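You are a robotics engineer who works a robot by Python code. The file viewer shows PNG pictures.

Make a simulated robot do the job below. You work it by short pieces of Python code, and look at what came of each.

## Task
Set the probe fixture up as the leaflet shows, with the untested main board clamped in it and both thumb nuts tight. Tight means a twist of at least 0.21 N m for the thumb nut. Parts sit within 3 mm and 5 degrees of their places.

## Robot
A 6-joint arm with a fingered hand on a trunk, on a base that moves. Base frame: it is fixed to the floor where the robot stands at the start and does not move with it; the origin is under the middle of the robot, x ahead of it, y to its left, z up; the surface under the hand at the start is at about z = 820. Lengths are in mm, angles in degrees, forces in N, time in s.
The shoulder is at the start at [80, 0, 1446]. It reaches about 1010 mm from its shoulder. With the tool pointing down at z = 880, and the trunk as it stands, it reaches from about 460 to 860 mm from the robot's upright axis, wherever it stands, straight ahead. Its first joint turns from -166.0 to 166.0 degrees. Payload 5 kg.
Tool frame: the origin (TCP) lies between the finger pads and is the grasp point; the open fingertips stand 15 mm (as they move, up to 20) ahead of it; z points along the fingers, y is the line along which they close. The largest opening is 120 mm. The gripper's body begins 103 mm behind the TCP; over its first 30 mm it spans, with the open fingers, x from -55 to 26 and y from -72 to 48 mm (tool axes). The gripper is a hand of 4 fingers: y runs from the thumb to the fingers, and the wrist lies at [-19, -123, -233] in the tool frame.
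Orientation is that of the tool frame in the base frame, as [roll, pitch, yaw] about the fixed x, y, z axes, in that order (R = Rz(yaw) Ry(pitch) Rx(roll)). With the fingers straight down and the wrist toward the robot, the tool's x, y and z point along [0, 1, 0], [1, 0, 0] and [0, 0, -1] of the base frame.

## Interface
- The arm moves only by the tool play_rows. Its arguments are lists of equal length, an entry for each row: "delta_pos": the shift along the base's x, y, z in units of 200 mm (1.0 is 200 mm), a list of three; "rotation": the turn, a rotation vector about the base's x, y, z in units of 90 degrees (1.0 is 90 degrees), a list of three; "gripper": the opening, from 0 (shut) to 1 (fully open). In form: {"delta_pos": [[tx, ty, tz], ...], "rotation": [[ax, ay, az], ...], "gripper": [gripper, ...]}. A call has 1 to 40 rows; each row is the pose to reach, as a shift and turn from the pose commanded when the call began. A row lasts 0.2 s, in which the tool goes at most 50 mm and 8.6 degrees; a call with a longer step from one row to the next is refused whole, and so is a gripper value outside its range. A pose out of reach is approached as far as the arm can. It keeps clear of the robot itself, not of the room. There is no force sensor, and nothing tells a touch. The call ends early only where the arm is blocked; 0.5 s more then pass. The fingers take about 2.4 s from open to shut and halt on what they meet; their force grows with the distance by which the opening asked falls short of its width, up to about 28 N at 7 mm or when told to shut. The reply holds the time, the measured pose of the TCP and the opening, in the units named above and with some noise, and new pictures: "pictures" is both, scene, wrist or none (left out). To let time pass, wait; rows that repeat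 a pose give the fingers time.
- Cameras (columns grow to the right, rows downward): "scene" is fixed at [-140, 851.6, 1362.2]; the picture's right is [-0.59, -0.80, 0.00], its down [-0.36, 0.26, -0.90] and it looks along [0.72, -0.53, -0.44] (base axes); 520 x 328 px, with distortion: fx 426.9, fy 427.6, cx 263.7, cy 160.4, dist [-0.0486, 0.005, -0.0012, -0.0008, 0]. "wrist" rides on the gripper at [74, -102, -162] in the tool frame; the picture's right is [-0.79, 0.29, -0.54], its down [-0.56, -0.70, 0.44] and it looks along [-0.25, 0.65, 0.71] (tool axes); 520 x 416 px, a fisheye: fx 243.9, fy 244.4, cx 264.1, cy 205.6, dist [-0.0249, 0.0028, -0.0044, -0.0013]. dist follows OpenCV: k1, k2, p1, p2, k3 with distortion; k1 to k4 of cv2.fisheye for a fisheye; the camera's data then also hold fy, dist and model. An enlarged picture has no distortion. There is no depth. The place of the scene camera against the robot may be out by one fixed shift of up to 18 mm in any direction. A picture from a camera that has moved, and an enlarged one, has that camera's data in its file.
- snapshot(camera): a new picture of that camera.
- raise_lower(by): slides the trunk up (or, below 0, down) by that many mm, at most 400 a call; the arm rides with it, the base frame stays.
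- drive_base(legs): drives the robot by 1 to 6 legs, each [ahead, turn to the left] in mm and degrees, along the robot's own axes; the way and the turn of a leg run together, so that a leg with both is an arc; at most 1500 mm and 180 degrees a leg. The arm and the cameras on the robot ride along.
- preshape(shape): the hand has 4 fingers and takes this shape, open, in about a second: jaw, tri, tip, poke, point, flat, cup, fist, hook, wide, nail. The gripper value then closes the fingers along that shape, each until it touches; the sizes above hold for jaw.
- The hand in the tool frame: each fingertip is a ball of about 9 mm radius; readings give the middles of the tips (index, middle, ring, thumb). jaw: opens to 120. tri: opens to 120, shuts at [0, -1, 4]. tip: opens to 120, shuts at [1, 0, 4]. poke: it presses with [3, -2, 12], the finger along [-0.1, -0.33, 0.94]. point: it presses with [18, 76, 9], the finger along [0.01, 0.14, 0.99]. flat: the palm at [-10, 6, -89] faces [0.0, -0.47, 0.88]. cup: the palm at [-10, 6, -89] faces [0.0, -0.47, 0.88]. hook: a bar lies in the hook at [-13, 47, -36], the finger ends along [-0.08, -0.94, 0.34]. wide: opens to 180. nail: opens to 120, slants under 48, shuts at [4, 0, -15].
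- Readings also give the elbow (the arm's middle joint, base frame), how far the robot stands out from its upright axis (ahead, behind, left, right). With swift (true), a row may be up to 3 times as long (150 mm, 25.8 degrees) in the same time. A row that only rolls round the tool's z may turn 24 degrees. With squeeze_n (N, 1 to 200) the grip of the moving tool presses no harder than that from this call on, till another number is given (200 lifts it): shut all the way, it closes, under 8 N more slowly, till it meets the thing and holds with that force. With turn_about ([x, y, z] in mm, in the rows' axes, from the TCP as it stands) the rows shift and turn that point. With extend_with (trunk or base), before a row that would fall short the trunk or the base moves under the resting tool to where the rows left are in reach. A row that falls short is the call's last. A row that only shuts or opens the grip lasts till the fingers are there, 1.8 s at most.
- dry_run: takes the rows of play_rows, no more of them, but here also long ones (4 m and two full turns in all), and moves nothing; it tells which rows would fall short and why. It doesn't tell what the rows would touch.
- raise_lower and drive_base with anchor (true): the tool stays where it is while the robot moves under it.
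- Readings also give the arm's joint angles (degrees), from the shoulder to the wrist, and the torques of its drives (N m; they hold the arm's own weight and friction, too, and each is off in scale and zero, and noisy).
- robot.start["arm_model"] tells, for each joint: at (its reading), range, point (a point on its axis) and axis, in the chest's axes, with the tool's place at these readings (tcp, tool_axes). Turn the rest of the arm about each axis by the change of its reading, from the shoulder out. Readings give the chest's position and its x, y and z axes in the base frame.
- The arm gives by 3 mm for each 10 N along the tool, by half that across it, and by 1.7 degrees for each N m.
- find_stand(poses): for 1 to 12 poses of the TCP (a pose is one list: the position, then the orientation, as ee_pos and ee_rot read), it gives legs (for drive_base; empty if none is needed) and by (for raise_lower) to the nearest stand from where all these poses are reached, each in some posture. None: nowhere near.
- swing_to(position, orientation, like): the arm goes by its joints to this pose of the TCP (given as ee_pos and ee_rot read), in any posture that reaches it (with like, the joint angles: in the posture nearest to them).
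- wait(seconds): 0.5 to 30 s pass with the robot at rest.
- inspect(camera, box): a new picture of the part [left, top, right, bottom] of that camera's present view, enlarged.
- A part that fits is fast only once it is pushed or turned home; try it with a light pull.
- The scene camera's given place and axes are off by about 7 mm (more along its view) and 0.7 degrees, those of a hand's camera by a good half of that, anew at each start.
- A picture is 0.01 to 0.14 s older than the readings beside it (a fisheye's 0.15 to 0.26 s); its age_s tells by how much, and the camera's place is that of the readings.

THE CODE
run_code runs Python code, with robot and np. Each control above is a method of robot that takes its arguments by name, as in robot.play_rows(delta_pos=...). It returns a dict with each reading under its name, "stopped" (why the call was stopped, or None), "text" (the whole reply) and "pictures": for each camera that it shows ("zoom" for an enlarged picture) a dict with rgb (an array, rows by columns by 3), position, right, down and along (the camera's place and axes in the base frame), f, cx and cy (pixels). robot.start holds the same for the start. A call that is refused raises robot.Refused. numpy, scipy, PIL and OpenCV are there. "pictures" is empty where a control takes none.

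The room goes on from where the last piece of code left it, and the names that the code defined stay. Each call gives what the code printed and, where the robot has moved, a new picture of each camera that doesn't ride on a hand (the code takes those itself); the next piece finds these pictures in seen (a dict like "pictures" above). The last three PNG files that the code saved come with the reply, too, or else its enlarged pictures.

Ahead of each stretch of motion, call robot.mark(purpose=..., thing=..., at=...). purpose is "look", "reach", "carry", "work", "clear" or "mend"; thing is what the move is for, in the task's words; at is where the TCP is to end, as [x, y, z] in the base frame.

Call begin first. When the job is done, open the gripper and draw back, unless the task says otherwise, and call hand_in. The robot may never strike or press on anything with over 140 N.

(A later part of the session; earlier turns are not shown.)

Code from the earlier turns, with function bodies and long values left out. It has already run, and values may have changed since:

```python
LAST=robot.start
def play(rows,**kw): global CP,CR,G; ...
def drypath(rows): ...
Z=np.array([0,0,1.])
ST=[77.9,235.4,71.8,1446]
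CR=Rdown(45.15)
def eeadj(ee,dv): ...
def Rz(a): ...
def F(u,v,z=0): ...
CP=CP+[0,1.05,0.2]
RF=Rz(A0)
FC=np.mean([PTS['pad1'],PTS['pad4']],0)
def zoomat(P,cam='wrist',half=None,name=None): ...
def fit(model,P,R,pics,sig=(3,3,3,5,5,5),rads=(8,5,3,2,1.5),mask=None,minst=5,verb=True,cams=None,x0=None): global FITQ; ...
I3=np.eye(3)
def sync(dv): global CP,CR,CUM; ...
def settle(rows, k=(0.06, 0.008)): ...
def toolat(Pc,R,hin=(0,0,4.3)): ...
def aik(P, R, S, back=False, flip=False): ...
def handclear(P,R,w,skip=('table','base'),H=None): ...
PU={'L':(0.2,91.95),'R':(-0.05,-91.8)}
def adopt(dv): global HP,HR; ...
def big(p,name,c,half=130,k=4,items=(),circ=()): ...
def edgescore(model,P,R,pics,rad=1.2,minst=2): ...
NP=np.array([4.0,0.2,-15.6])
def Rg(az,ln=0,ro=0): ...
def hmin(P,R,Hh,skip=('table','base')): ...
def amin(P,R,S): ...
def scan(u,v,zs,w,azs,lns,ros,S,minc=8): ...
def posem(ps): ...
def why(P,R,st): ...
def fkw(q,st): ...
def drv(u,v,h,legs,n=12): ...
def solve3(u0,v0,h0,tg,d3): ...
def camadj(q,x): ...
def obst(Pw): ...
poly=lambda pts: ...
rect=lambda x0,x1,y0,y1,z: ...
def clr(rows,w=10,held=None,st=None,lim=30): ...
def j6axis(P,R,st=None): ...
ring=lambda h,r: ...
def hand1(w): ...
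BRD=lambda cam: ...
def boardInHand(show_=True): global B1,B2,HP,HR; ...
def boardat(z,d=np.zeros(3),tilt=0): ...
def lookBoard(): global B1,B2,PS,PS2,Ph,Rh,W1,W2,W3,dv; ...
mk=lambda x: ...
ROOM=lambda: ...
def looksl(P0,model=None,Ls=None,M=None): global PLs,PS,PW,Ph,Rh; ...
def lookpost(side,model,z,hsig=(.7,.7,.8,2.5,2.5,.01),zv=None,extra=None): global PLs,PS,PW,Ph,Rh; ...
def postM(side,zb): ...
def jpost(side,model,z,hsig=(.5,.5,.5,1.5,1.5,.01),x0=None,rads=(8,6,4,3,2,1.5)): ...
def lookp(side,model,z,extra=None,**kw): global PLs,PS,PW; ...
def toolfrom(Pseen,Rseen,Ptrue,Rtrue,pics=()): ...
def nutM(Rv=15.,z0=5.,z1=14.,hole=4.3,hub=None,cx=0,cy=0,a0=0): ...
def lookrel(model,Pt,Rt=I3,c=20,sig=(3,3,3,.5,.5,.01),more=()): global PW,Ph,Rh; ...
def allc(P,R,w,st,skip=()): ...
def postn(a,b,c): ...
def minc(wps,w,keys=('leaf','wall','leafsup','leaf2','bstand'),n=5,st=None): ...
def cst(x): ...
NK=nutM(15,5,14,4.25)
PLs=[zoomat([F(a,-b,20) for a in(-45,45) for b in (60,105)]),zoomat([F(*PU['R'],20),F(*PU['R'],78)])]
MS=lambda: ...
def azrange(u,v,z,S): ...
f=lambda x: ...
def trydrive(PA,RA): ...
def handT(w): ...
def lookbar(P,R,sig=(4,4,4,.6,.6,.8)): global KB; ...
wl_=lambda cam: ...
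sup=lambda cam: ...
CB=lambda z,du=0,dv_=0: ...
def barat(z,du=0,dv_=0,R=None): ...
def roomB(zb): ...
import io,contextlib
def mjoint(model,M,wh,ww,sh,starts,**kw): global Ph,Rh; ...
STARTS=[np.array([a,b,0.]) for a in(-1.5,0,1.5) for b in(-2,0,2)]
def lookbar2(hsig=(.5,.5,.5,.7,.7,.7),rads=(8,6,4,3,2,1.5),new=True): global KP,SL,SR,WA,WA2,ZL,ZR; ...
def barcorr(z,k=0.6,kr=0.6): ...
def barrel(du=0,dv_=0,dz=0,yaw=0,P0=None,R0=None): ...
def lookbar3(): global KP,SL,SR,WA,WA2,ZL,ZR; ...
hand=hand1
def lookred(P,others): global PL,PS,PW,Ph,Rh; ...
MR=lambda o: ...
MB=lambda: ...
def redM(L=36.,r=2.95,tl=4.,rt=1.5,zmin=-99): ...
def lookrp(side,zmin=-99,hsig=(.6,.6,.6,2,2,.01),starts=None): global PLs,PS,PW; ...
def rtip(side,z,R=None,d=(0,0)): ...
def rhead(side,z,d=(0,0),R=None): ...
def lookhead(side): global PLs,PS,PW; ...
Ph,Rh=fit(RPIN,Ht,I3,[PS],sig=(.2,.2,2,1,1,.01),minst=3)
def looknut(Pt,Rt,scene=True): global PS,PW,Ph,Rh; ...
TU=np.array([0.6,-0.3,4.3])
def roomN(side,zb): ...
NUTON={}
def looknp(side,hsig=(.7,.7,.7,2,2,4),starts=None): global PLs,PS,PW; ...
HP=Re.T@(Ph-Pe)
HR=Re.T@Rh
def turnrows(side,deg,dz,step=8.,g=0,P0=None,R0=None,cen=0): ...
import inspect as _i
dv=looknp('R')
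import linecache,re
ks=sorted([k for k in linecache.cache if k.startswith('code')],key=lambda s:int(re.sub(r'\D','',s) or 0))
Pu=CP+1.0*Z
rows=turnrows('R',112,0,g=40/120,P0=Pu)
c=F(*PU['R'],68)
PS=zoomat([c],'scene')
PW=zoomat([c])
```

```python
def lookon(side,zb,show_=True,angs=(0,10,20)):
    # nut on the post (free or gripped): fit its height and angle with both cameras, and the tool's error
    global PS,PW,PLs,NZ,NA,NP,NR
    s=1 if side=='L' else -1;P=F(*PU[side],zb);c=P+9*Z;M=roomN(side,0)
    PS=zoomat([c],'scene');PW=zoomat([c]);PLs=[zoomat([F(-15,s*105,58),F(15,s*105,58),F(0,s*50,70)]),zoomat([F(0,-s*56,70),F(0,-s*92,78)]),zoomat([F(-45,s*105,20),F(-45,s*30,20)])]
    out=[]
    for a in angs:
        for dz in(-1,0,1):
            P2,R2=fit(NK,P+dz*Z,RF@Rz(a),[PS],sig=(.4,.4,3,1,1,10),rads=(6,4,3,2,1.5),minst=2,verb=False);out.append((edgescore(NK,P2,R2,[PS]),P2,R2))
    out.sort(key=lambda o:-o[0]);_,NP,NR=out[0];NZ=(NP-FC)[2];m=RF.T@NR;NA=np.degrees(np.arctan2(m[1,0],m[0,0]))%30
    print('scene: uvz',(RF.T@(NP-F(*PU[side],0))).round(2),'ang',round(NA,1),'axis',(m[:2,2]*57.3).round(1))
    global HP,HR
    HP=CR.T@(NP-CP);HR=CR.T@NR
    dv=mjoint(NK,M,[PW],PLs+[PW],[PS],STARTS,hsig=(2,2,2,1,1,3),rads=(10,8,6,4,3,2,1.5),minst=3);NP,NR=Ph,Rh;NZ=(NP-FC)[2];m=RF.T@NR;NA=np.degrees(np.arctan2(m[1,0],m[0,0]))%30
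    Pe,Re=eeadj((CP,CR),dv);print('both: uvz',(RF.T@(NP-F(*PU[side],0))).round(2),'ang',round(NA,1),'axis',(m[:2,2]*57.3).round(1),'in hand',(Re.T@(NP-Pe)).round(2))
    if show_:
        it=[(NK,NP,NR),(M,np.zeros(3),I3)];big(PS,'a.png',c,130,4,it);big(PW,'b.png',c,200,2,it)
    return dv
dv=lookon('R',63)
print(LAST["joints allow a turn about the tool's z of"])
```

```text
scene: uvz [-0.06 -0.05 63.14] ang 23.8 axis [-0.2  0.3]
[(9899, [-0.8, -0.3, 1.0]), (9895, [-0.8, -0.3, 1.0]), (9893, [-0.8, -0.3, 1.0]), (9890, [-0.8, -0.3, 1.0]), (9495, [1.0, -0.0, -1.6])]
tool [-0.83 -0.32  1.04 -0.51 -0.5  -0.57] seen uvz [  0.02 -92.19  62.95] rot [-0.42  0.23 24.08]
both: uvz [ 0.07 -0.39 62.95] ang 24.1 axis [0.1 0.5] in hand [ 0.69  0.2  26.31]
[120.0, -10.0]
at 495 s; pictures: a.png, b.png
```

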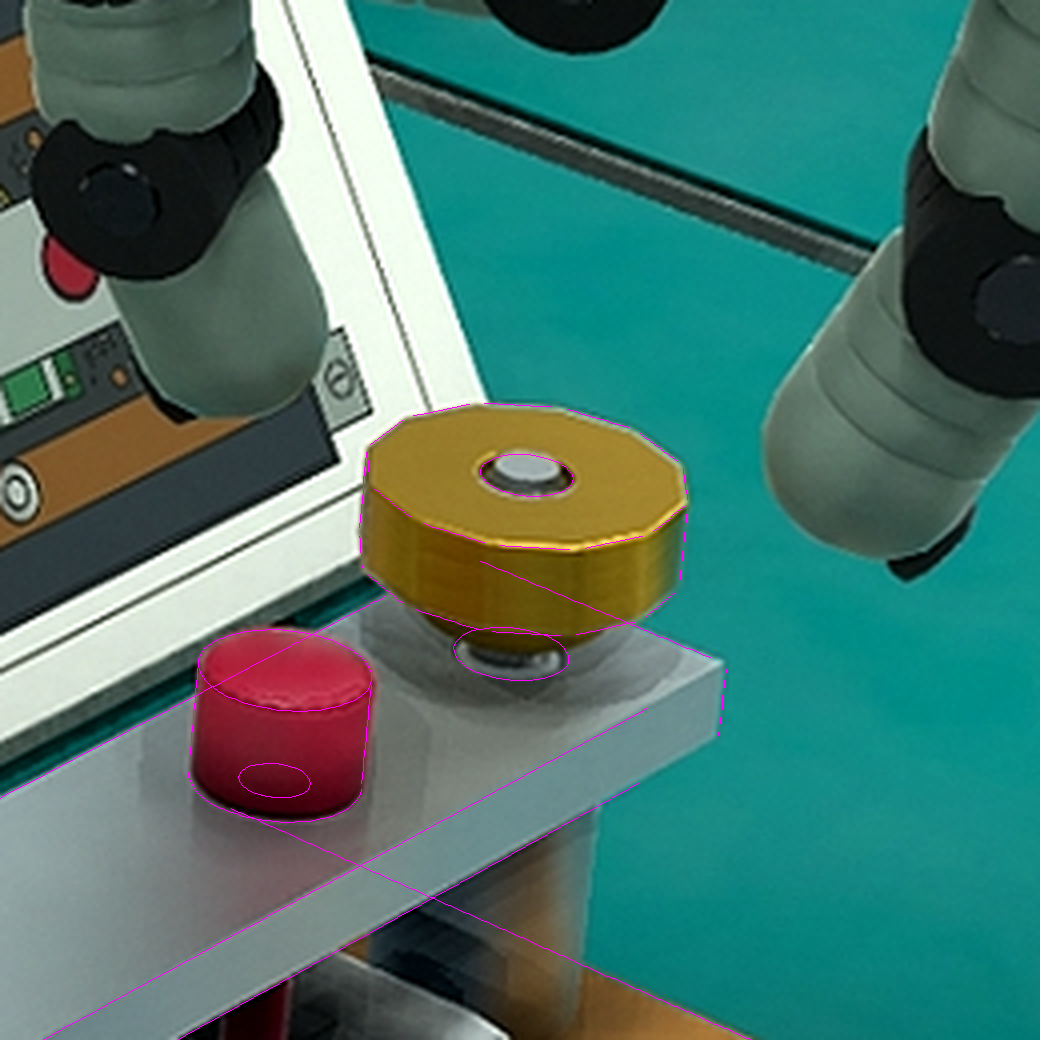

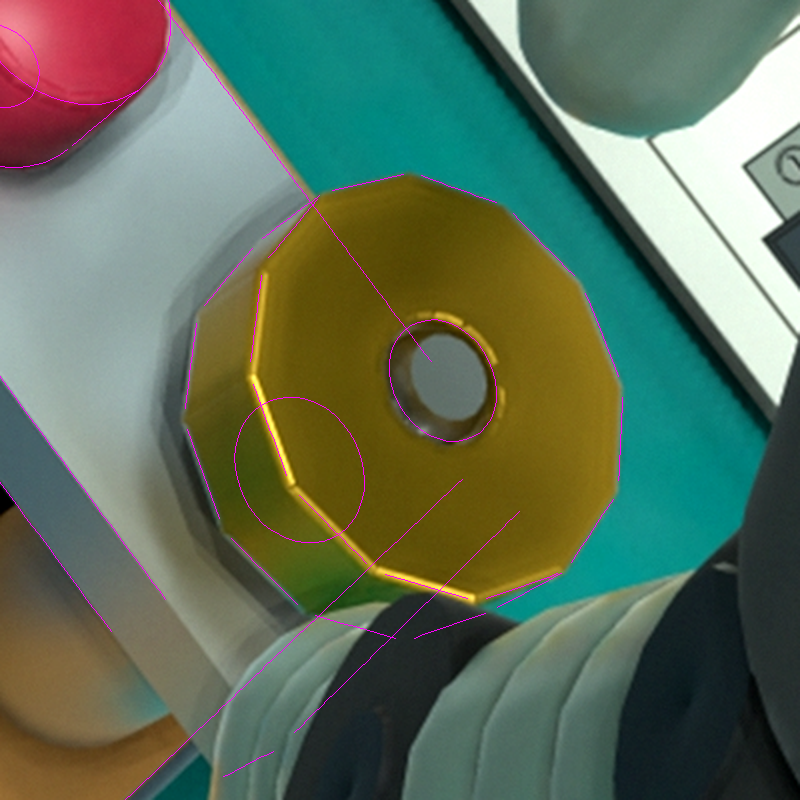

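```python
sync(dv);NUTON['R']=True
azof=lambda R:(np.degrees(np.arctan2((RF.T@R[:,1])[1],(RF.T@R[:,1])[0])))
print(azof(CR),azof(Rg(27)))
def npose(side,az,zp,g=0,ro=0,ln=0): R=Rg(az,ln,ro);return (toolat(F(*PU[side],zp),R,TU),R,g)
for side,azs in (('R',[50,45,40,35,30,-45,-50,-55,-60,-65,-70]),('L',[65,60,55,50,45,-45,-50,-55,-60,-65,-70])):
  for az in azs:
    s=''
    for zp,w in ((75,24),(75,36),(70,24),(70,36)):
        P,R,_=npose(side,az,zp);c=handclear(P,R,w);s+=' | %s'%{k:v for k,v in c.items() if v<8 and not k.startswith('post')}
    Q=aik(P,R,[ST])[0][0]
    print(side,az,Q[[0,3,4,5,6]].round(0),s)
```

```text
24.30014875725111 27.0
R 50 [ 109.  104.   43. -119.  -74.]  | {'barF': 7.4, 'redR': 6.6} | {'barF': 7.9, 'redR': 5.8} | {'barF': 2.5, 'redR': 4.4} | {'barF': 3.0, 'redR': 4.8}
R 45 [ 109.  106.   42. -116.  -70.]  | {'barF': 7.2} | {} | {'barF': 2.2, 'redR': 6.4} | {'barF': 3.5, 'redR': 7.2}
R 40 [ 110.  108.   41. -114.  -66.]  | {'barF': 7.1} | {} | {'barF': 2.1} | {'barF': 3.9}
R 35 [ 110.  110.   40. -112.  -63.]  | {'barF': 7.2} | {} | {'barF': 2.2} | {'barF': 4.0}
R 30 [ 110.  112.   39. -110.  -59.]  | {'barF': 7.3} | {} | {'barF': 2.4} | {'barF': 4.5}
R -45 [ 92. 128.  -9. -92.  12.]  | {'barF': 7.1, 'redR': 7.4} | {'barF': 7.6, 'redR': 6.7} | {'barF': 2.1, 'redR': 6.4} | {'barF': 2.9, 'redR': 5.9}
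R -50 [ 90. 128. -13. -93.  17.]  | {'barF': 7.1, 'redR': 5.8} | {'barF': 7.3, 'redR': 4.6} | {'barF': 2.1, 'redR': 4.5} | {'barF': 2.4, 'redR': 3.6}
R -55 [ 89. 127. -17. -94.  23.]  | {'barF': 7.1, 'redR': 4.2} | {'barF': 7.1, 'redR': 2.4} | {'barF': 2.1, 'redR': 2.8} | {'barF': 2.1, 'redR': 1.2}
R -60 [ 87. 126. -21. -96.  28.]  | {'barF': 7.1, 'redR': 2.9} | {'barF': 7.1, 'redR': 0.4} | {'barF': 2.1, 'redR': 1.1} | {'barF': 2.1, 'redR': -1.1}
R -65 [ 85. 126. -24. -98.  32.]  | {'barF': 7.1, 'redR': 1.8} | {'barF': 7.1, 'redR': -1.5} | {'barF': 2.1, 'redR': -0.2} | {'barF': 2.1, 'redR': -3.3}
R -70 [  84.  125.  -27. -100.   37.]  | {'barF': 7.1, 'redR': 0.9} | {'barF': 7.1, 'redR': -3.0} | {'barF': 2.1, 'redR': -1.3} | {'barF': 2.1, 'redR': -5.4}
L 65 [  88.  118.   43. -119.  -67.]  | {'barF': 7.1, 'redL': 1.5} | {'barF': 7.1, 'redL': -2.1} | {'barF': 2.1, 'redL': -0.6} | {'barF': 2.1, 'redL': -4.1}
L 60 [  89.  119.   42. -116.  -63.]  | {'barF': 7.1, 'redL': 2.4} | {'barF': 7.1, 'redL': -0.4} | {'barF': 2.1, 'redL': 0.6} | {'barF': 2.1, 'redL': -2.0}
L 55 [  89.  121.   41. -114.  -60.]  | {'barF': 7.1, 'redL': 3.6} | {'barF': 7.1, 'redL': 1.6} | {'barF': 2.1, 'redL': 2.1} | {'barF': 2.1, 'redL': 0.3}
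L 50 [  89.  123.   39. -112.  -56.]  | {'barF': 7.1, 'redL': 5.1} | {'barF': 7.2, 'redL': 3.7} | {'barF': 2.1, 'redL': 3.7} | {'barF': 2.2, 'redL': 2.6}
L 45 [  88.  125.   37. -109.  -53.]  | {'barF': 7.1, 'redL': 6.6} | {'barF': 7.4, 'redL': 5.9} | {'barF': 2.1, 'redL': 5.5} | {'barF': 2.5, 'redL': 5.0}
L -45 [  59.  134.  -27. -101.   37.]  | {'barF': 7.1, 'redL': 7.5} | {'redL': 7.1} | {'barF': 2.2, 'redL': 6.8} | {'barF': 3.3, 'redL': 6.3}
L -50 [  57.  133.  -31. -103.   42.]  | {'barF': 7.3, 'redL': 5.8} | {'barF': 7.8, 'redL': 4.8} | {'barF': 2.3, 'redL': 5.0} | {'barF': 2.8, 'redL': 3.9}
L -55 [  56.  132.  -33. -106.   46.]  | {'barF': 7.5, 'redL': 4.3} | {'barF': 7.6, 'redL': 2.6} | {'barF': 2.6, 'redL': 3.4} | {'barF': 2.6, 'redL': 1.6}
L -60 [  55.  130.  -36. -109.   50.]  | {'barF': 7.6, 'redL': 2.9} | {'barF': 7.6, 'redL': 0.5} | {'barF': 2.6, 'redL': 1.6} | {'barF': 2.6, 'redL': -0.8}
L -65 [  54.  129.  -38. -111.   54.]  | {'barF': 7.6, 'redL': 1.9} | {'barF': 7.6, 'redL': -1.4} | {'barF': 2.6, 'redL': -0.0} | {'barF': 2.6, 'redL': -3.1}
L -70 [  53.  128.  -40. -114.   58.]  | {'barF': 7.6, 'redL': 1.1} | {'barF': 7.6, 'redL': -2.9} | {'barF': 2.6, 'redL': -1.3} | {'barF': 2.6, 'redL': -5.2}
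at 495 s; pictures: none, as the robot has not moved
```

```python
A1_,A2_=31,-52
rows=[npose('R',28,80,38/120),npose('R',A1_,75.3,36/120),npose('R',A1_,74.2,33/120)]
st=[npose('R',a,74.2-0.3*k/10,0) for k,a in enumerate(np.linspace(A1_,A2_,11)[1:],1)]
print(drypath(rows+st));clr(rows,w=36,lim=10)
robot.mark(purpose='work',thing='first thumb nut: screw it down the right post',at=[float(x) for x in st[-1][0]])
play(rows+[npose('R',A1_,74.2,0)],squeeze_n=8)
play(settle(st,k=(0.2,0.03)))
dv=lookon('R',62.5)
```

```text
every row is in reach
{'barF': (8.0, 2, 15)}
t 497.0 stop None pos [424.8, 173.7, 934.4] err [-0.52  0.77  1.11] rerr [0.54 0.28 0.76] w 25.6
  q [109.9, 14.0, 0.0, 110.8, 39.7, -111.8, -59.5] tq [-2.05, 19.23, 0.87, 9.35, 1.16, 0.53, 0.14] chest [-15.7, 296.4, 1390.0] tips [[1.4, 20.3, 4.4], [-11.2, -3.6, -62.7], [-33.0, -8.3, -71.6], [0.2, -22.5, 2.7]]
t 499.7 stop None pos [422.3, 171.3, 934.1] err [-2.19 -1.3   1.11] rerr [ 0.55 -0.86  0.66] w 25.0
  q [90.6, 0.5, 0.0, 128.2, -13.2, -93.4, 18.6] tq [-2.98, 14.45, 0.74, 9.27, 0.16, 1.6, 0.31] chest [-16.8, 296.2, 1390.7] tips [[1.4, 20.3, 4.4], [-11.4, -3.6, -69.2], [-33.2, -4.5, -77.6], [-1.3, -22.6, 3.5]]
scene: uvz [-0.06 -0.05 62.83] ang 1.4 axis [ 0.2 -0.1]
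[(8766, [0.1, -0.1, -0.0]), (8680, [0.2, -0.2, -0.4]), (8679, [0.2, -0.2, -0.4]), (8674, [0.2, -0.2, -0.4]), (8668, [0.2, -0.2, -0.4])]
tool [ 0.14 -0.13 -0.02  0.22 -0.95  0.92] seen uvz [  0.06 -91.78  62.49] rot [ 1.14 -0.49  1.27]
both: uvz [ 0.11  0.02 62.49] ang 1.3 axis [-0.5 -1.1] in hand [ 0.47 -0.56 15.7 ]
at 500 s; pictures: scene, a.png, b.png
```

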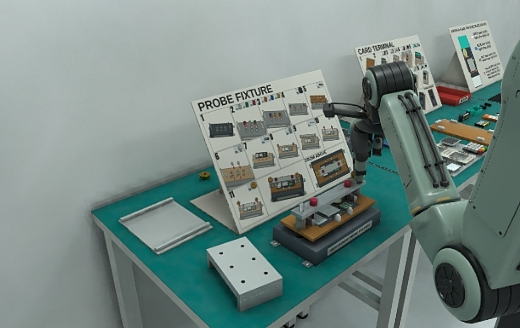

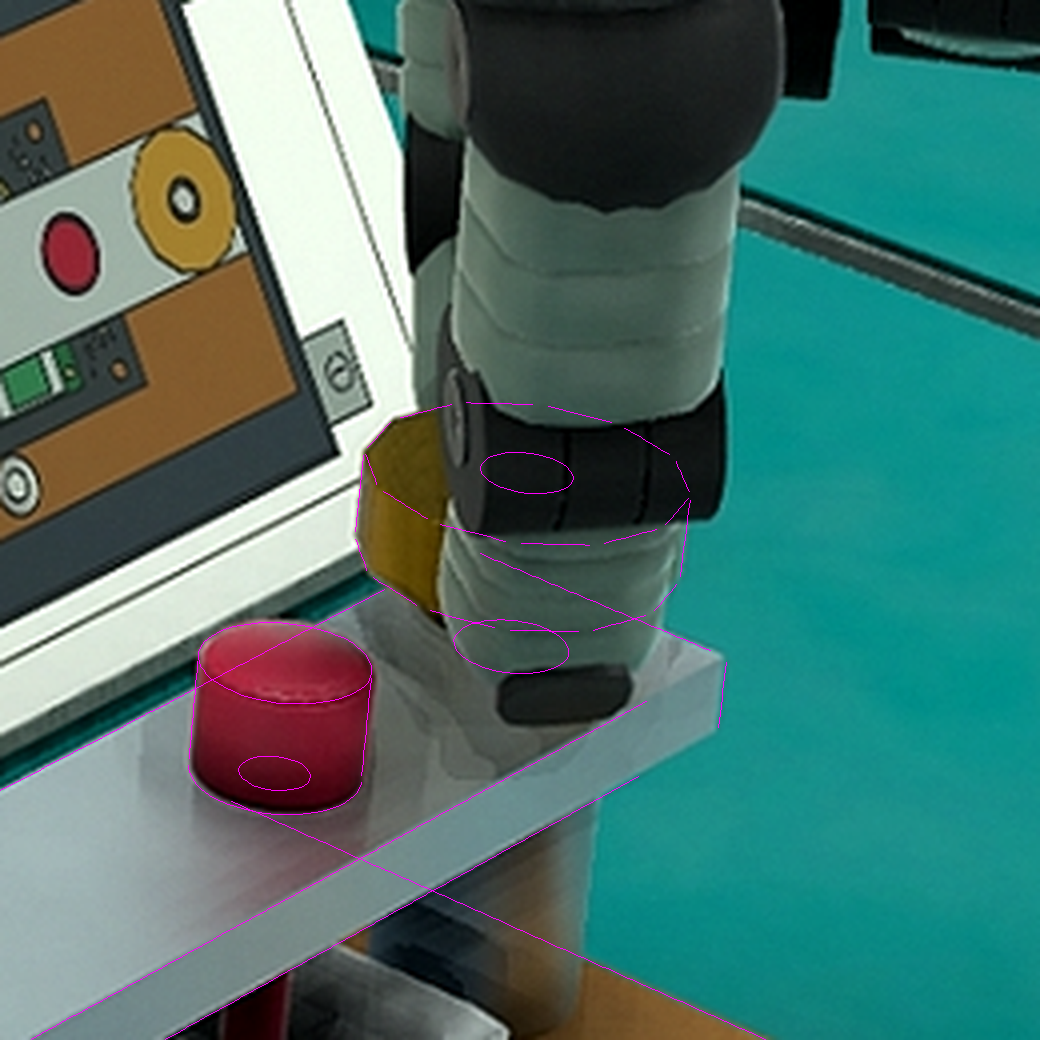

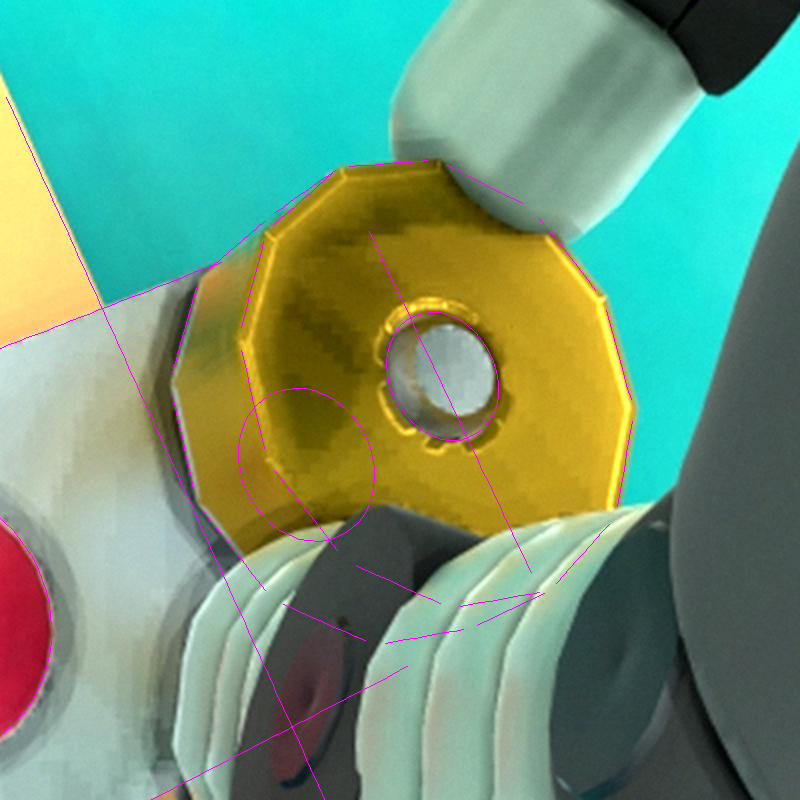

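```python
for side in 'RL':
 for zp in (74.5,70.5):
  for ln in (-20,-10,0,10,20):
    for ro in (-3,0,3):
        ok=[]
        for az in range(-75,76,3):
            P,R,_=npose(side,az,zp,ro=ro,ln=ln);c=handclear(P,R,33);Q,o=aik(P,R,[ST])[:2];Q=Q[0]
            m=min(v for k,v in c.items() if not k.startswith('post'))
            if m>=2 and o[0] and abs(Q[5])<113 and Q[0]<118 and Q[3]<145: ok.append(az)
        if ok: print(side,zp,ln,ro,ok[0],ok[-1],len(ok)*3-3)
```

```text
R 74.5 -20 -3 -57 54 111
R 74.5 -20 0 -54 57 111
R 74.5 -20 3 -54 60 114
R 74.5 -10 -3 -57 45 102
R 74.5 -10 0 -54 48 102
R 74.5 -10 3 -54 48 102
R 74.5 0 -3 -57 30 87
R 74.5 0 0 -54 33 87
R 74.5 0 3 -54 36 90
R 74.5 10 -3 -57 21 78
R 74.5 10 0 -54 24 78
R 74.5 10 3 -54 27 81
R 74.5 20 -3 -57 12 69
R 74.5 20 0 -54 15 69
R 74.5 20 3 -54 18 72
R 70.5 -20 -3 -51 51 102
R 70.5 -20 0 -51 51 102
R 70.5 -20 3 -42 51 93
R 70.5 -10 -3 -54 45 99
R 70.5 -10 0 -51 48 99
R 70.5 -10 3 -42 51 93
R 70.5 0 -3 -54 33 87
R 70.5 0 0 -51 36 87
R 70.5 0 3 -42 39 81
R 70.5 10 -3 -54 21 75
R 70.5 10 0 -54 24 78
R 70.5 10 3 -39 27 66
R 70.5 20 -3 -54 15 69
R 70.5 20 0 -54 18 72
R 70.5 20 3 -39 21 60
L 74.5 -20 -3 -42 54 96
L 74.5 -20 0 -45 54 99
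L 74.5 -20 3 -48 51 99
L 74.5 -10 -3 -48 54 102
L 74.5 -10 0 -54 54 108
L 74.5 -10 3 -57 51 108
L 74.5 0 -3 -54 48 102
L 74.5 0 0 -54 51 105
L 74.5 0 3 -57 51 108
L 74.5 10 -3 -54 36 90
L 74.5 10 0 -54 39 93
L 74.5 10 3 -57 42 99
L 74.5 20 -3 -54 27 81
L 74.5 20 0 -54 30 84
L 74.5 20 3 -57 33 90
L 70.5 -20 -3 -42 51 93
L 70.5 -20 0 -45 51 96
L 70.5 -20 3 -48 39 87
L 70.5 -10 -3 -48 51 99
L 70.5 -10 0 -54 51 105
L 70.5 -10 3 -54 39 93
L 70.5 0 -3 -45 48 93
L 70.5 0 0 -54 51 105
L 70.5 0 3 -54 39 93
L 70.5 10 -3 -45 36 81
L 70.5 10 0 -54 39 93
L 70.5 10 3 -54 36 90
L 70.5 20 -3 -45 27 72
L 70.5 20 0 -54 33 87
L 70.5 20 3 -54 36 90
at 500 s; pictures: none, as the robot has not moved
```

```python
LN={'R':-12,'L':-4};AZ={'R':(49,-52),'L':(50,-52)};WO=34
def nz(side,zb,name=None):
    global NZ,NA,NP,NR,PS
    P=F(*PU[side],zb);c=P+9*Z;PS=zoomat([c],'scene');out=[]
    for a in (0,10,20):
        for dz in(-1,0,1):
            P2,R2=fit(NK,P+dz*Z,RF@Rz(a),[PS],sig=(.3,.3,3,.5,.5,10),rads=(6,4,3,2,1.5),minst=2,verb=False);out.append((edgescore(NK,P2,R2,[PS]),P2,R2))
    out.sort(key=lambda o:-o[0]);_,NP,NR=out[0];NZ=(NP-FC)[2];m=RF.T@NR;NA=np.degrees(np.arctan2(m[1,0],m[0,0]))%30
    print('nut',side,(RF.T@(NP-F(*PU[side],0))).round(2),'ang',round(NA,1),'score',round(out[0][0]))
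    if name: big(PS,name,c,130,4,[(NK,NP,NR)])
    return NZ
def q_(r): print('   t %.1f'%r['time_s'],'err',(RF.T@(np.array(r['ee_pos'])-CP)).round(1),'w',r['gripper_width'],'tq',r['joint torques'])
def quiet(f,*a,**k):
    s=io.StringIO()
    with contextlib.redirect_stdout(s): r=f(*a,**k)
    if '!!' in s.getvalue(): print(s.getvalue());raise RuntimeError('stopped')
    return r
def lnof(R): return np.degrees(np.arcsin(np.clip(R[2,0],-1,1)))
def back(side,zp,ln0=None,a1=None):
    a0=azof(CR);a1=AZ[side][0] if a1 is None else a1;z0=(CP+CR@TU-FC)[2];ln=LN[side];ln0=ln if ln0 is None else ln0
    n=max(3,int(np.ceil(abs(a1-a0)/15)));s=np.linspace(0,1,n+1)[1:];s=0.5*s+0.5*(1-np.cos(np.pi*s))/2
    rows=[(CP,CR,WO/120)]+[npose(side,a0+(a1-a0)*x,z0+(zp-z0)*x+1.0*np.sin(np.pi*x),WO/120,ln=ln0+(ln-ln0)*x) for x in s]
    return quiet(play,rows,swift=True)
def stroke(side,zp,dz=0.4,n=8,a2=None):
    a0=azof(CR);a2=AZ[side][1] if a2 is None else a2;k=int(np.ceil(abs(a2-a0)/8.5));ln=LN[side]
    rows=[(CP,CR,0)]+[npose(side,a0+(a2-a0)*x,zp-dz*x,0,ln=ln) for x in np.linspace(0,1,k+1)[1:]]
    return quiet(play,rows,squeeze_n=n)
print(azof(Rg(20,-12)))
rows=[npose('R',a,73.8,WO/120,ln=-12*min(1,(a+52)/100)) for a in np.linspace(-52,49,13)[1:]]+[npose('R',a,73.5,0,ln=-12) for a in np.linspace(49,-52,13)[1:]]
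print(drypath(rows));clr(rows,w=34,lim=25)
robot.mark(purpose='work',thing='first thumb nut: screw it down the right post',at=[float(x) for x in rows[-1][0]])
q_(back('R',73.8,ln0=0));nz('R',62.7,'a.png')
q_(stroke('R',73.8));q_(back('R',73.4));nz('R',62.4,'b.png')
```

```text
20.0
every row is in reach
{'postR': (10.9, 11, 15), 'slvR': (17.2, 22, 15), 'barF': (5.8, 23, 15), 'redR': (3.2, 23, 15)}
   t 502.5 err [-0.7 -1.4 -0. ] w 34.7 tq [-1.99, 17.96, 0.71, 9.25, 1.19, 0.34, 0.21]
nut R [-0.06 -0.04 62.84] ang 2.5 score 1134
   t 506.5 err [-1.7 -1.1  0.3] w 23.0 tq [-2.87, 15.98, 0.81, 9.69, -0.1, 1.34, 0.3]
   t 509.4 err [-0.6  0.9 -0.1] w 33.2 tq [-2.1, 17.86, 0.8, 9.02, 1.05, 0.31, 0.19]
nut R [-0.05 -0.03 62.5 ] ang 20.7 score 1125
at 509 s; pictures: scene, a.png, b.png
```

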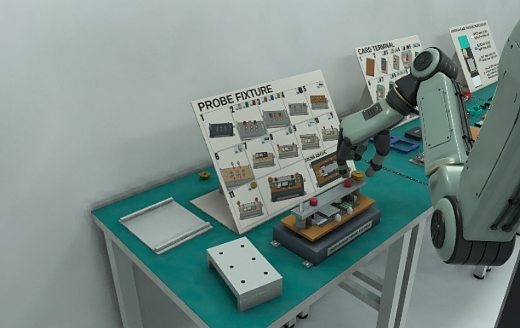

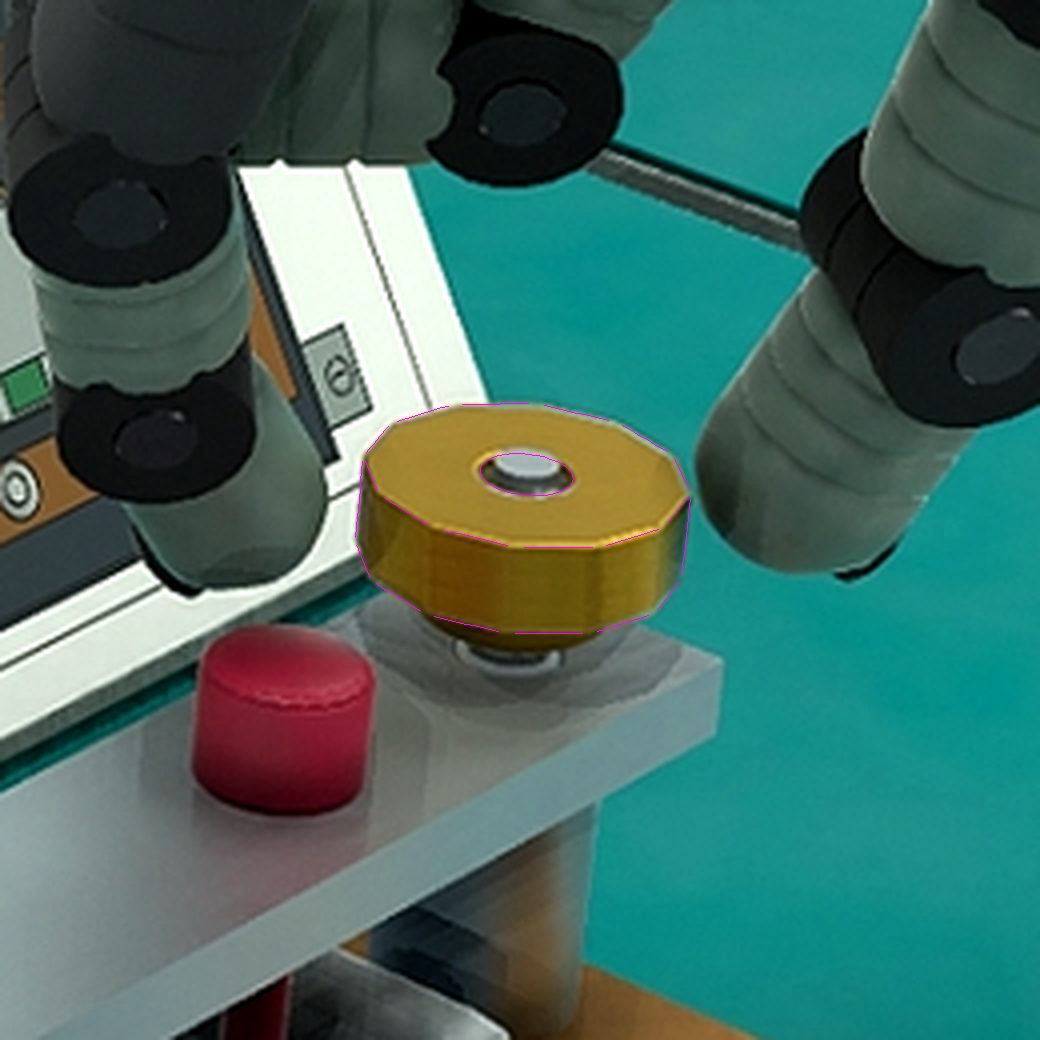

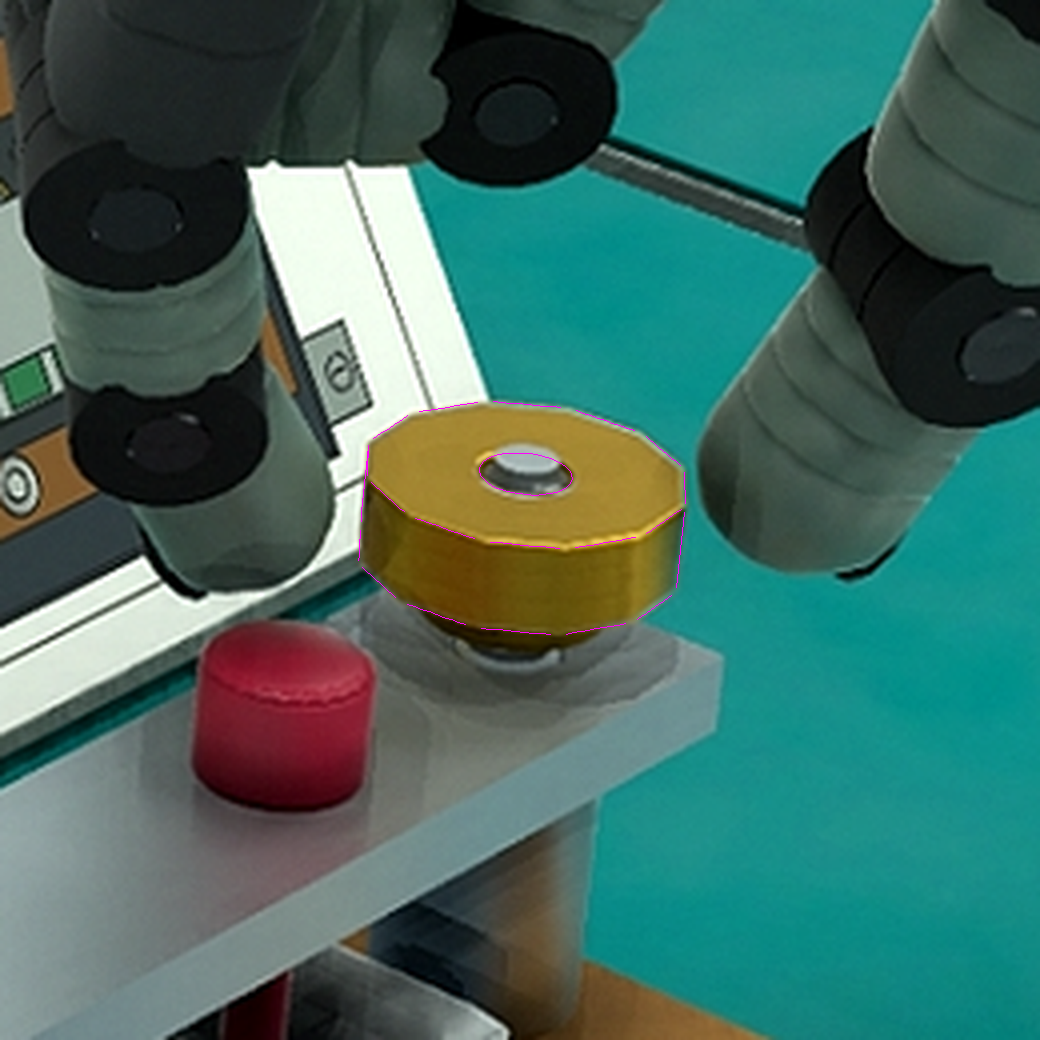

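```python
for k in range(9):
    zp=max(NZ+11.0,70.3);z0=NZ
    q_(stroke('R',zp,dz=0.35 if zp>70.6 else 0));back('R',max(NZ+10.65,70.3));nz('R',NZ-0.35,'a.png' if k==8 else None)
    if z0-NZ<0.15: print('no progress');break
PW=zoomat([NP+9*Z]);big(PW,'b.png',NP+9*Z,200,2)
```

```text
t 513.0 err [0.1 0.5 0. ] w 24.9 tq [-3.03, 15.42, 0.7, 9.82, -0.09, 0.9, 0.2]
nut R [-0.05 -0.04 62.16] ang 16.9 score 1107
   t 519.5 err [-1.2  0.7  0.2] w 21.1 tq [-3.39, 16.19, 1.06, 9.87, 0.08, 1.41, 0.4]
nut R [-0.06 -0.03 61.84] ang 15.1 score 1099
   t 526.2 err [-0.9  0.2  0.2] w 21.0 tq [-2.3, 17.27, 0.81, 11.05, -0.41, 1.86, 0.27]
nut R [-0.04 -0.03 61.5 ] ang 12.8 score 1084
   t 533.0 err [-0.8 -0.6 -0.7] w 21.7 tq [-2.04, 14.89, 0.81, 9.87, -0.69, 0.74, 0.14]
nut R [-0.05 -0.04 61.17] ang 10.1 score 1042
   t 539.1 err [ 0.1  0.1 -0.1] w 23.1 tq [-2.95, 15.22, 1.11, 9.75, -0.23, 0.95, 0.19]
nut R [-0.05 -0.03 60.89] ang 13.9 score 1067
   t 545.7 err [-0.2 -0.2 -0.4] w 23.7 tq [-3.09, 16.36, 0.64, 10.6, -0.14, 1.29, 0.26]
nut R [-0.05 -0.03 60.57] ang 16.7 score 1066
   t 552.3 err [-1.2  0.2 -0.9] w 22.6 tq [-3.21, 15.6, 0.83, 9.95, -0.11, 1.08, 0.3]
nut R [-0.06 -0.05 60.26] ang 13.8 score 1057
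   t 558.9 err [-0.8  0.3 -0. ] w 22.3 tq [-2.33, 15.3, 0.7, 9.55, -0.1, 0.92, 0.21]
nut R [-0.06 -0.04 59.96] ang 14.1 score 1038
   t 565.7 err [-0.9  0.1  0.1] w 23.0 tq [-2.85, 15.0, 0.75, 9.86, -0.25, 0.77, 0.19]
nut R [-0.07 -0.05 59.62] ang 13.2 score 1043
at 569 s; pictures: scene, a.png, b.png
```

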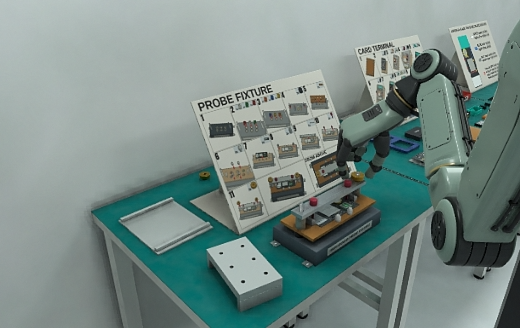

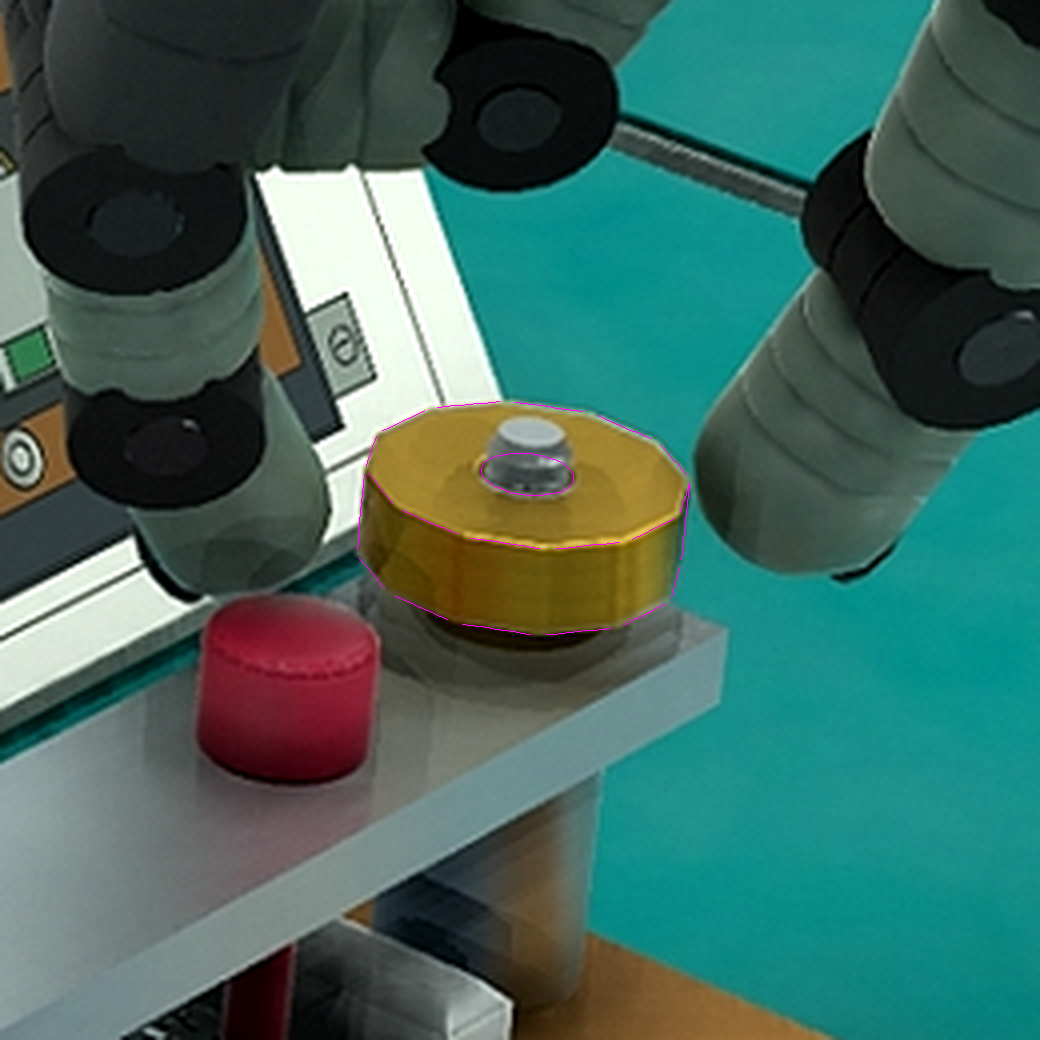

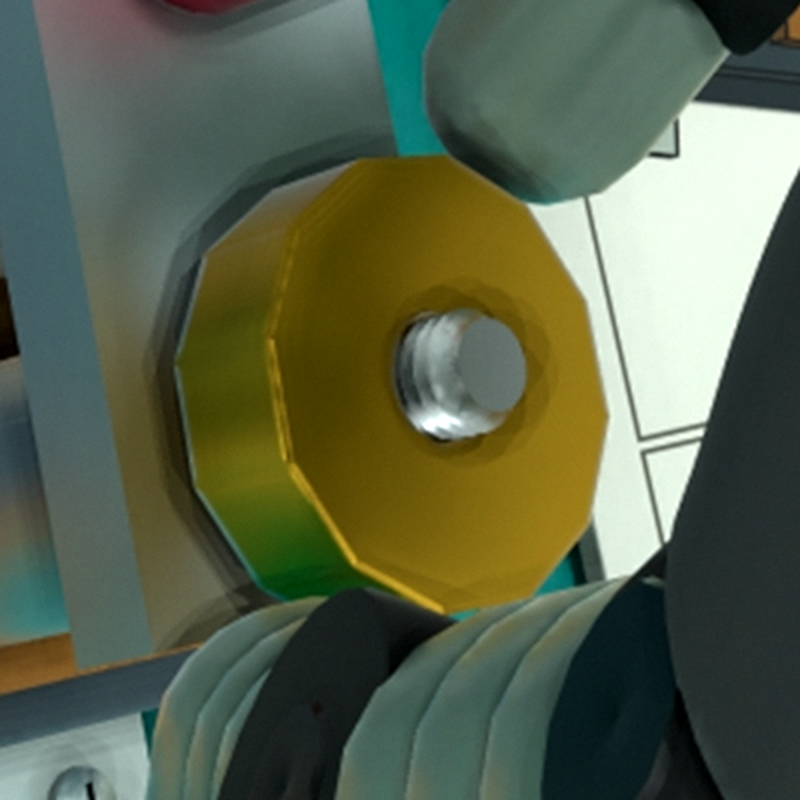

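```python
for k in range(3):
    z0=NZ
    q_(stroke('R',70.3,dz=0.1));back('R',70.2);nz('R',NZ-0.33,'a.png' if k==2 else None)
    if z0-NZ<0.2: print('no progress');break
am=robot.start['arm_model'];print(am)
```

```text
t 572.3 err [-0.6 -0.2 -1. ] w 22.7 tq [-2.2, 14.96, 0.8, 10.05, -0.11, 1.11, 0.24]
nut R [-0.06 -0.04 59.31] ang 13.9 score 1031
   t 578.9 err [-1.7  0.1  0.2] w 22.0 tq [-2.84, 16.05, 0.83, 10.03, -0.19, 1.32, 0.34]
nut R [-0.07 -0.04 59.  ] ang 13.1 score 1029
   t 585.2 err [-1.3  0.1 -0. ] w 22.8 tq [-3.32, 15.75, 0.62, 10.8, -0.24, 1.42, 0.32]
nut R [-0.06 -0.05 58.67] ang 13.3 score 1007
{'at': [-66.94, 48.3, 0.0, 87.44, -37.31, -114.04, 44.69], 'range': [[-164.0, 164.0], [-66.0, 124.0], [0.0, 0.0], [2.0, 147.0], [-164.0, 164.0], [-115.0, 115.0], [-172.0, 172.0]], 'point': [[79.9, -0.3, 105.1], [79.9, -0.3, 0.1], [115.6, 83.6, -81.2], [209.1, 303.1, -241.8], [249.7, 398.4, -190.9], [312.8, 546.8, -25.4], [355.0, 546.8, -81.3]], 'axis': [[0.0001, 0.0002, -1.0], [0.9201, -0.3917, 0.0], [0.0, 0.0, 0.0], [0.9201, -0.3917, 0.0], [0.2734, 0.642, 0.7163], [0.5617, -0.7111, 0.4229], [0.6018, 0.0003, -0.7987]], 'slides': [False, False, False, False, False, False, False], 'tcp': [435.8, 566.3, -258.4], 'tool_axes': [[-0.0001, 1.0, 0.0003], [1.0, 0.0001, -0.0001], [-0.0001, 0.0003, -1.0]]}
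at 588 s; pictures: scene, a.png
```

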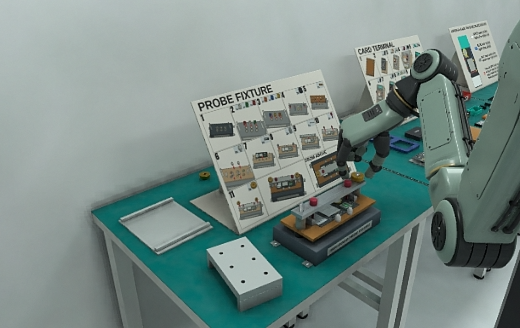

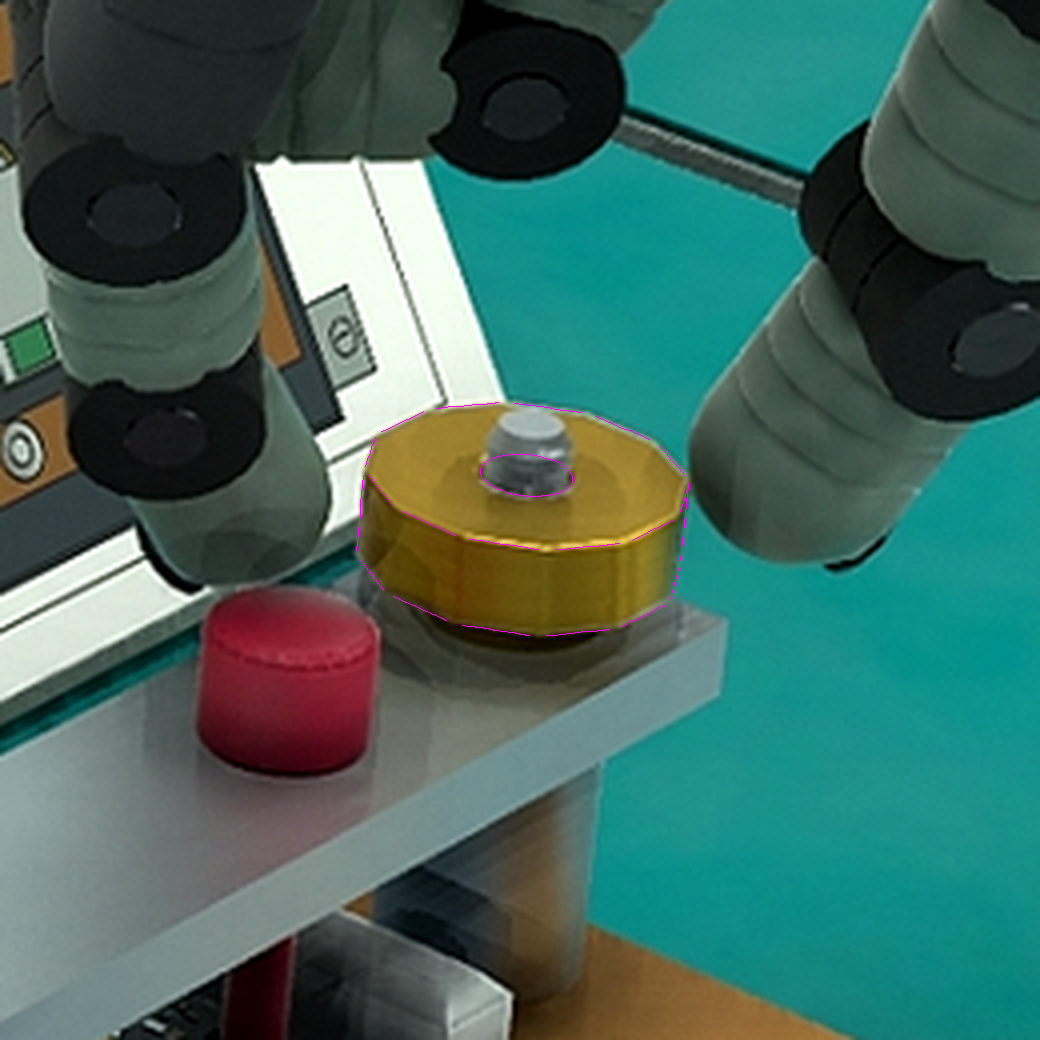

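```python
q_(stroke('R',70.1,dz=0.1));print(LAST['fingertips']);back('R',69.8);nz('R',NZ-0.33,'a.png');print(LAST['joint torques'],LAST['fingertips'])
```

```text
t 591.6 err [-1.9  0.1 -2.1] w 23.9 tq [-2.44, 15.26, 0.83, 9.54, -0.24, 1.18, 0.27]
[[0.5, 19.1, 3.8], [-11.3, -2.2, -69.2], [-33.1, -5.4, -78.6], [-1.0, -22.7, 2.8]]
nut R [-0.05 -0.03 58.38] ang 20.4 score 1031
[-1.82, 17.74, 0.85, 9.32, 1.23, 0.37, 0.23] [[0.7, 25.9, 4.7], [-10.6, -4.8, -56.2], [-33.5, -7.3, -65.6], [-0.6, -26.9, 4.9]]
at 594 s; pictures: scene, a.png
```

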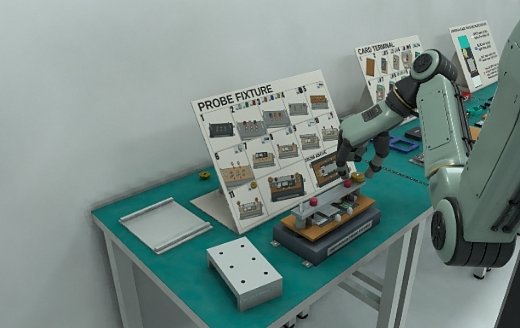

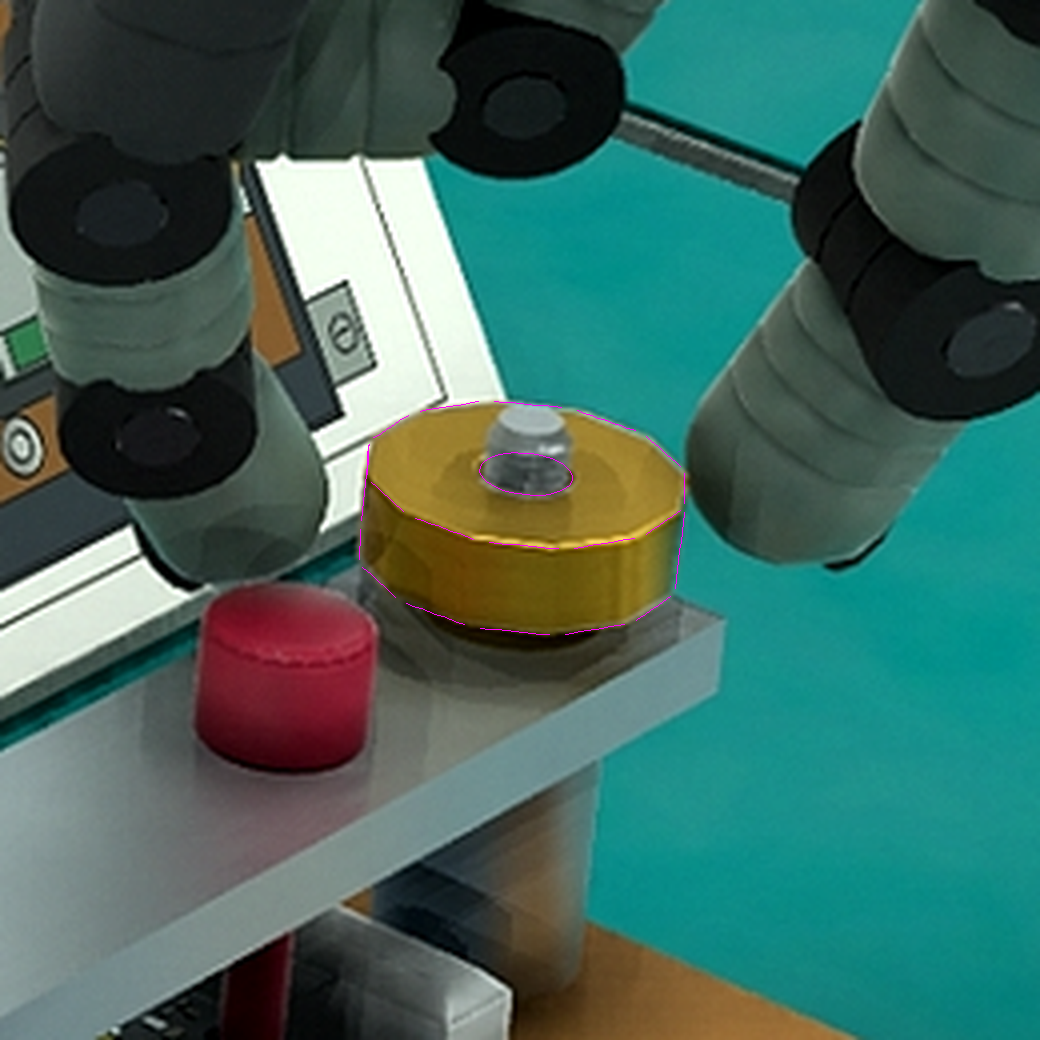

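```python
def nang(side,name=None):
    global PW
    P=F(*PU[side],58.3);c=P+9*Z;PW=zoomat([c]);out=[]
    for a in (0,10,20):
        for d in ([0,0,0],[1,0,0],[-1,0,0],[0,1,0],[0,-1,0]):
            P2,R2=fit(NK,P+d,RF@Rz(a),[PW],sig=(2,2,1,1,1,10),rads=(8,6,4,3,2,1.5),minst=2,verb=False);out.append((edgescore(NK,P2,R2,[PW]),P2,R2))
    out.sort(key=lambda o:-o[0]);_,P2,R2=out[0];m=RF.T@R2;a=np.degrees(np.arctan2(m[1,0],m[0,0]))%30
    print('   az %.1f'%azof(CR),'nut ang %.1f'%a,'off',(CR.T@(P2-P)).round(1),'tips',LAST['fingertips'][0],LAST['fingertips'][3])
    if name: big(PW,name,c,200,2,[(NK,P2,R2)])
    return a
def seg(side,a2,zp,n=None,close=False):
    a0=azof(CR);k=int(np.ceil(abs(a2-a0)/6));ln=LN[side]
    rows=([(CP,CR,0)] if close else [])+settle([npose(side,a0+(a2-a0)*x,zp,0,ln=ln) for x in np.linspace(0,1,k+1)[1:]],k=(0.2,0.03))
    r=quiet(play,rows,**({} if n is None else {'squeeze_n':n}));q_(r);return r
nang('R')
robot.mark(purpose='work',thing='first thumb nut: tighten it',at=[float(x) for x in npose('R',0,69.8,ln=-12)[0]])
seg('R',22,69.8,n=20,close=True);nang('R','a.png');nz('R',58.3,'b.png')
```

```text
Traceback (most recent call last):
  File "code377", line 15, in <module>
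    nang('R')
    ~~~~^^^^^
  File "code377", line 6, in nang
    P2,R2=fit(NK,P+d,RF@Rz(a),[PW],sig=(2,2,1,1,1,10),rads=(8,6,4,3,2,1.5),minst=2,verb=False);out.append((edgescore(NK,P2,R2,[PW]),P2,R2))
          ~~~^^^^^^^^^^^^^^^^^^^^^^^^^^^^^^^^^^^^^^^^^^^^^^^^^^^^^^^^^^^^^^^^^^^^^^^^^^^^^^^^^
  File "code43", line 9, in fit
    Ls=model(Rc.T@(q['position']-Pc));M=np.vstack(Ls);uv=[proj(q,L@Rc.T+Pc) for L in Ls];t=np.vstack([np.gradient(u,axis=0) for u in uv]);uv=np.vstack(uv)
  File "code282", line 13, in m
    if f or cam[2]>z1: L.append(seg((*V_[i],z1),(*V_[i+1],z1),n=9,m=0.1))
                                ~~~^^^^^^^^^^^^^^^^^^^^^^^^^^^^^^^^^^^^^
TypeError: seg() got an unexpected keyword argument 'm'
at 594 s; pictures: 2373_zoom.png
```

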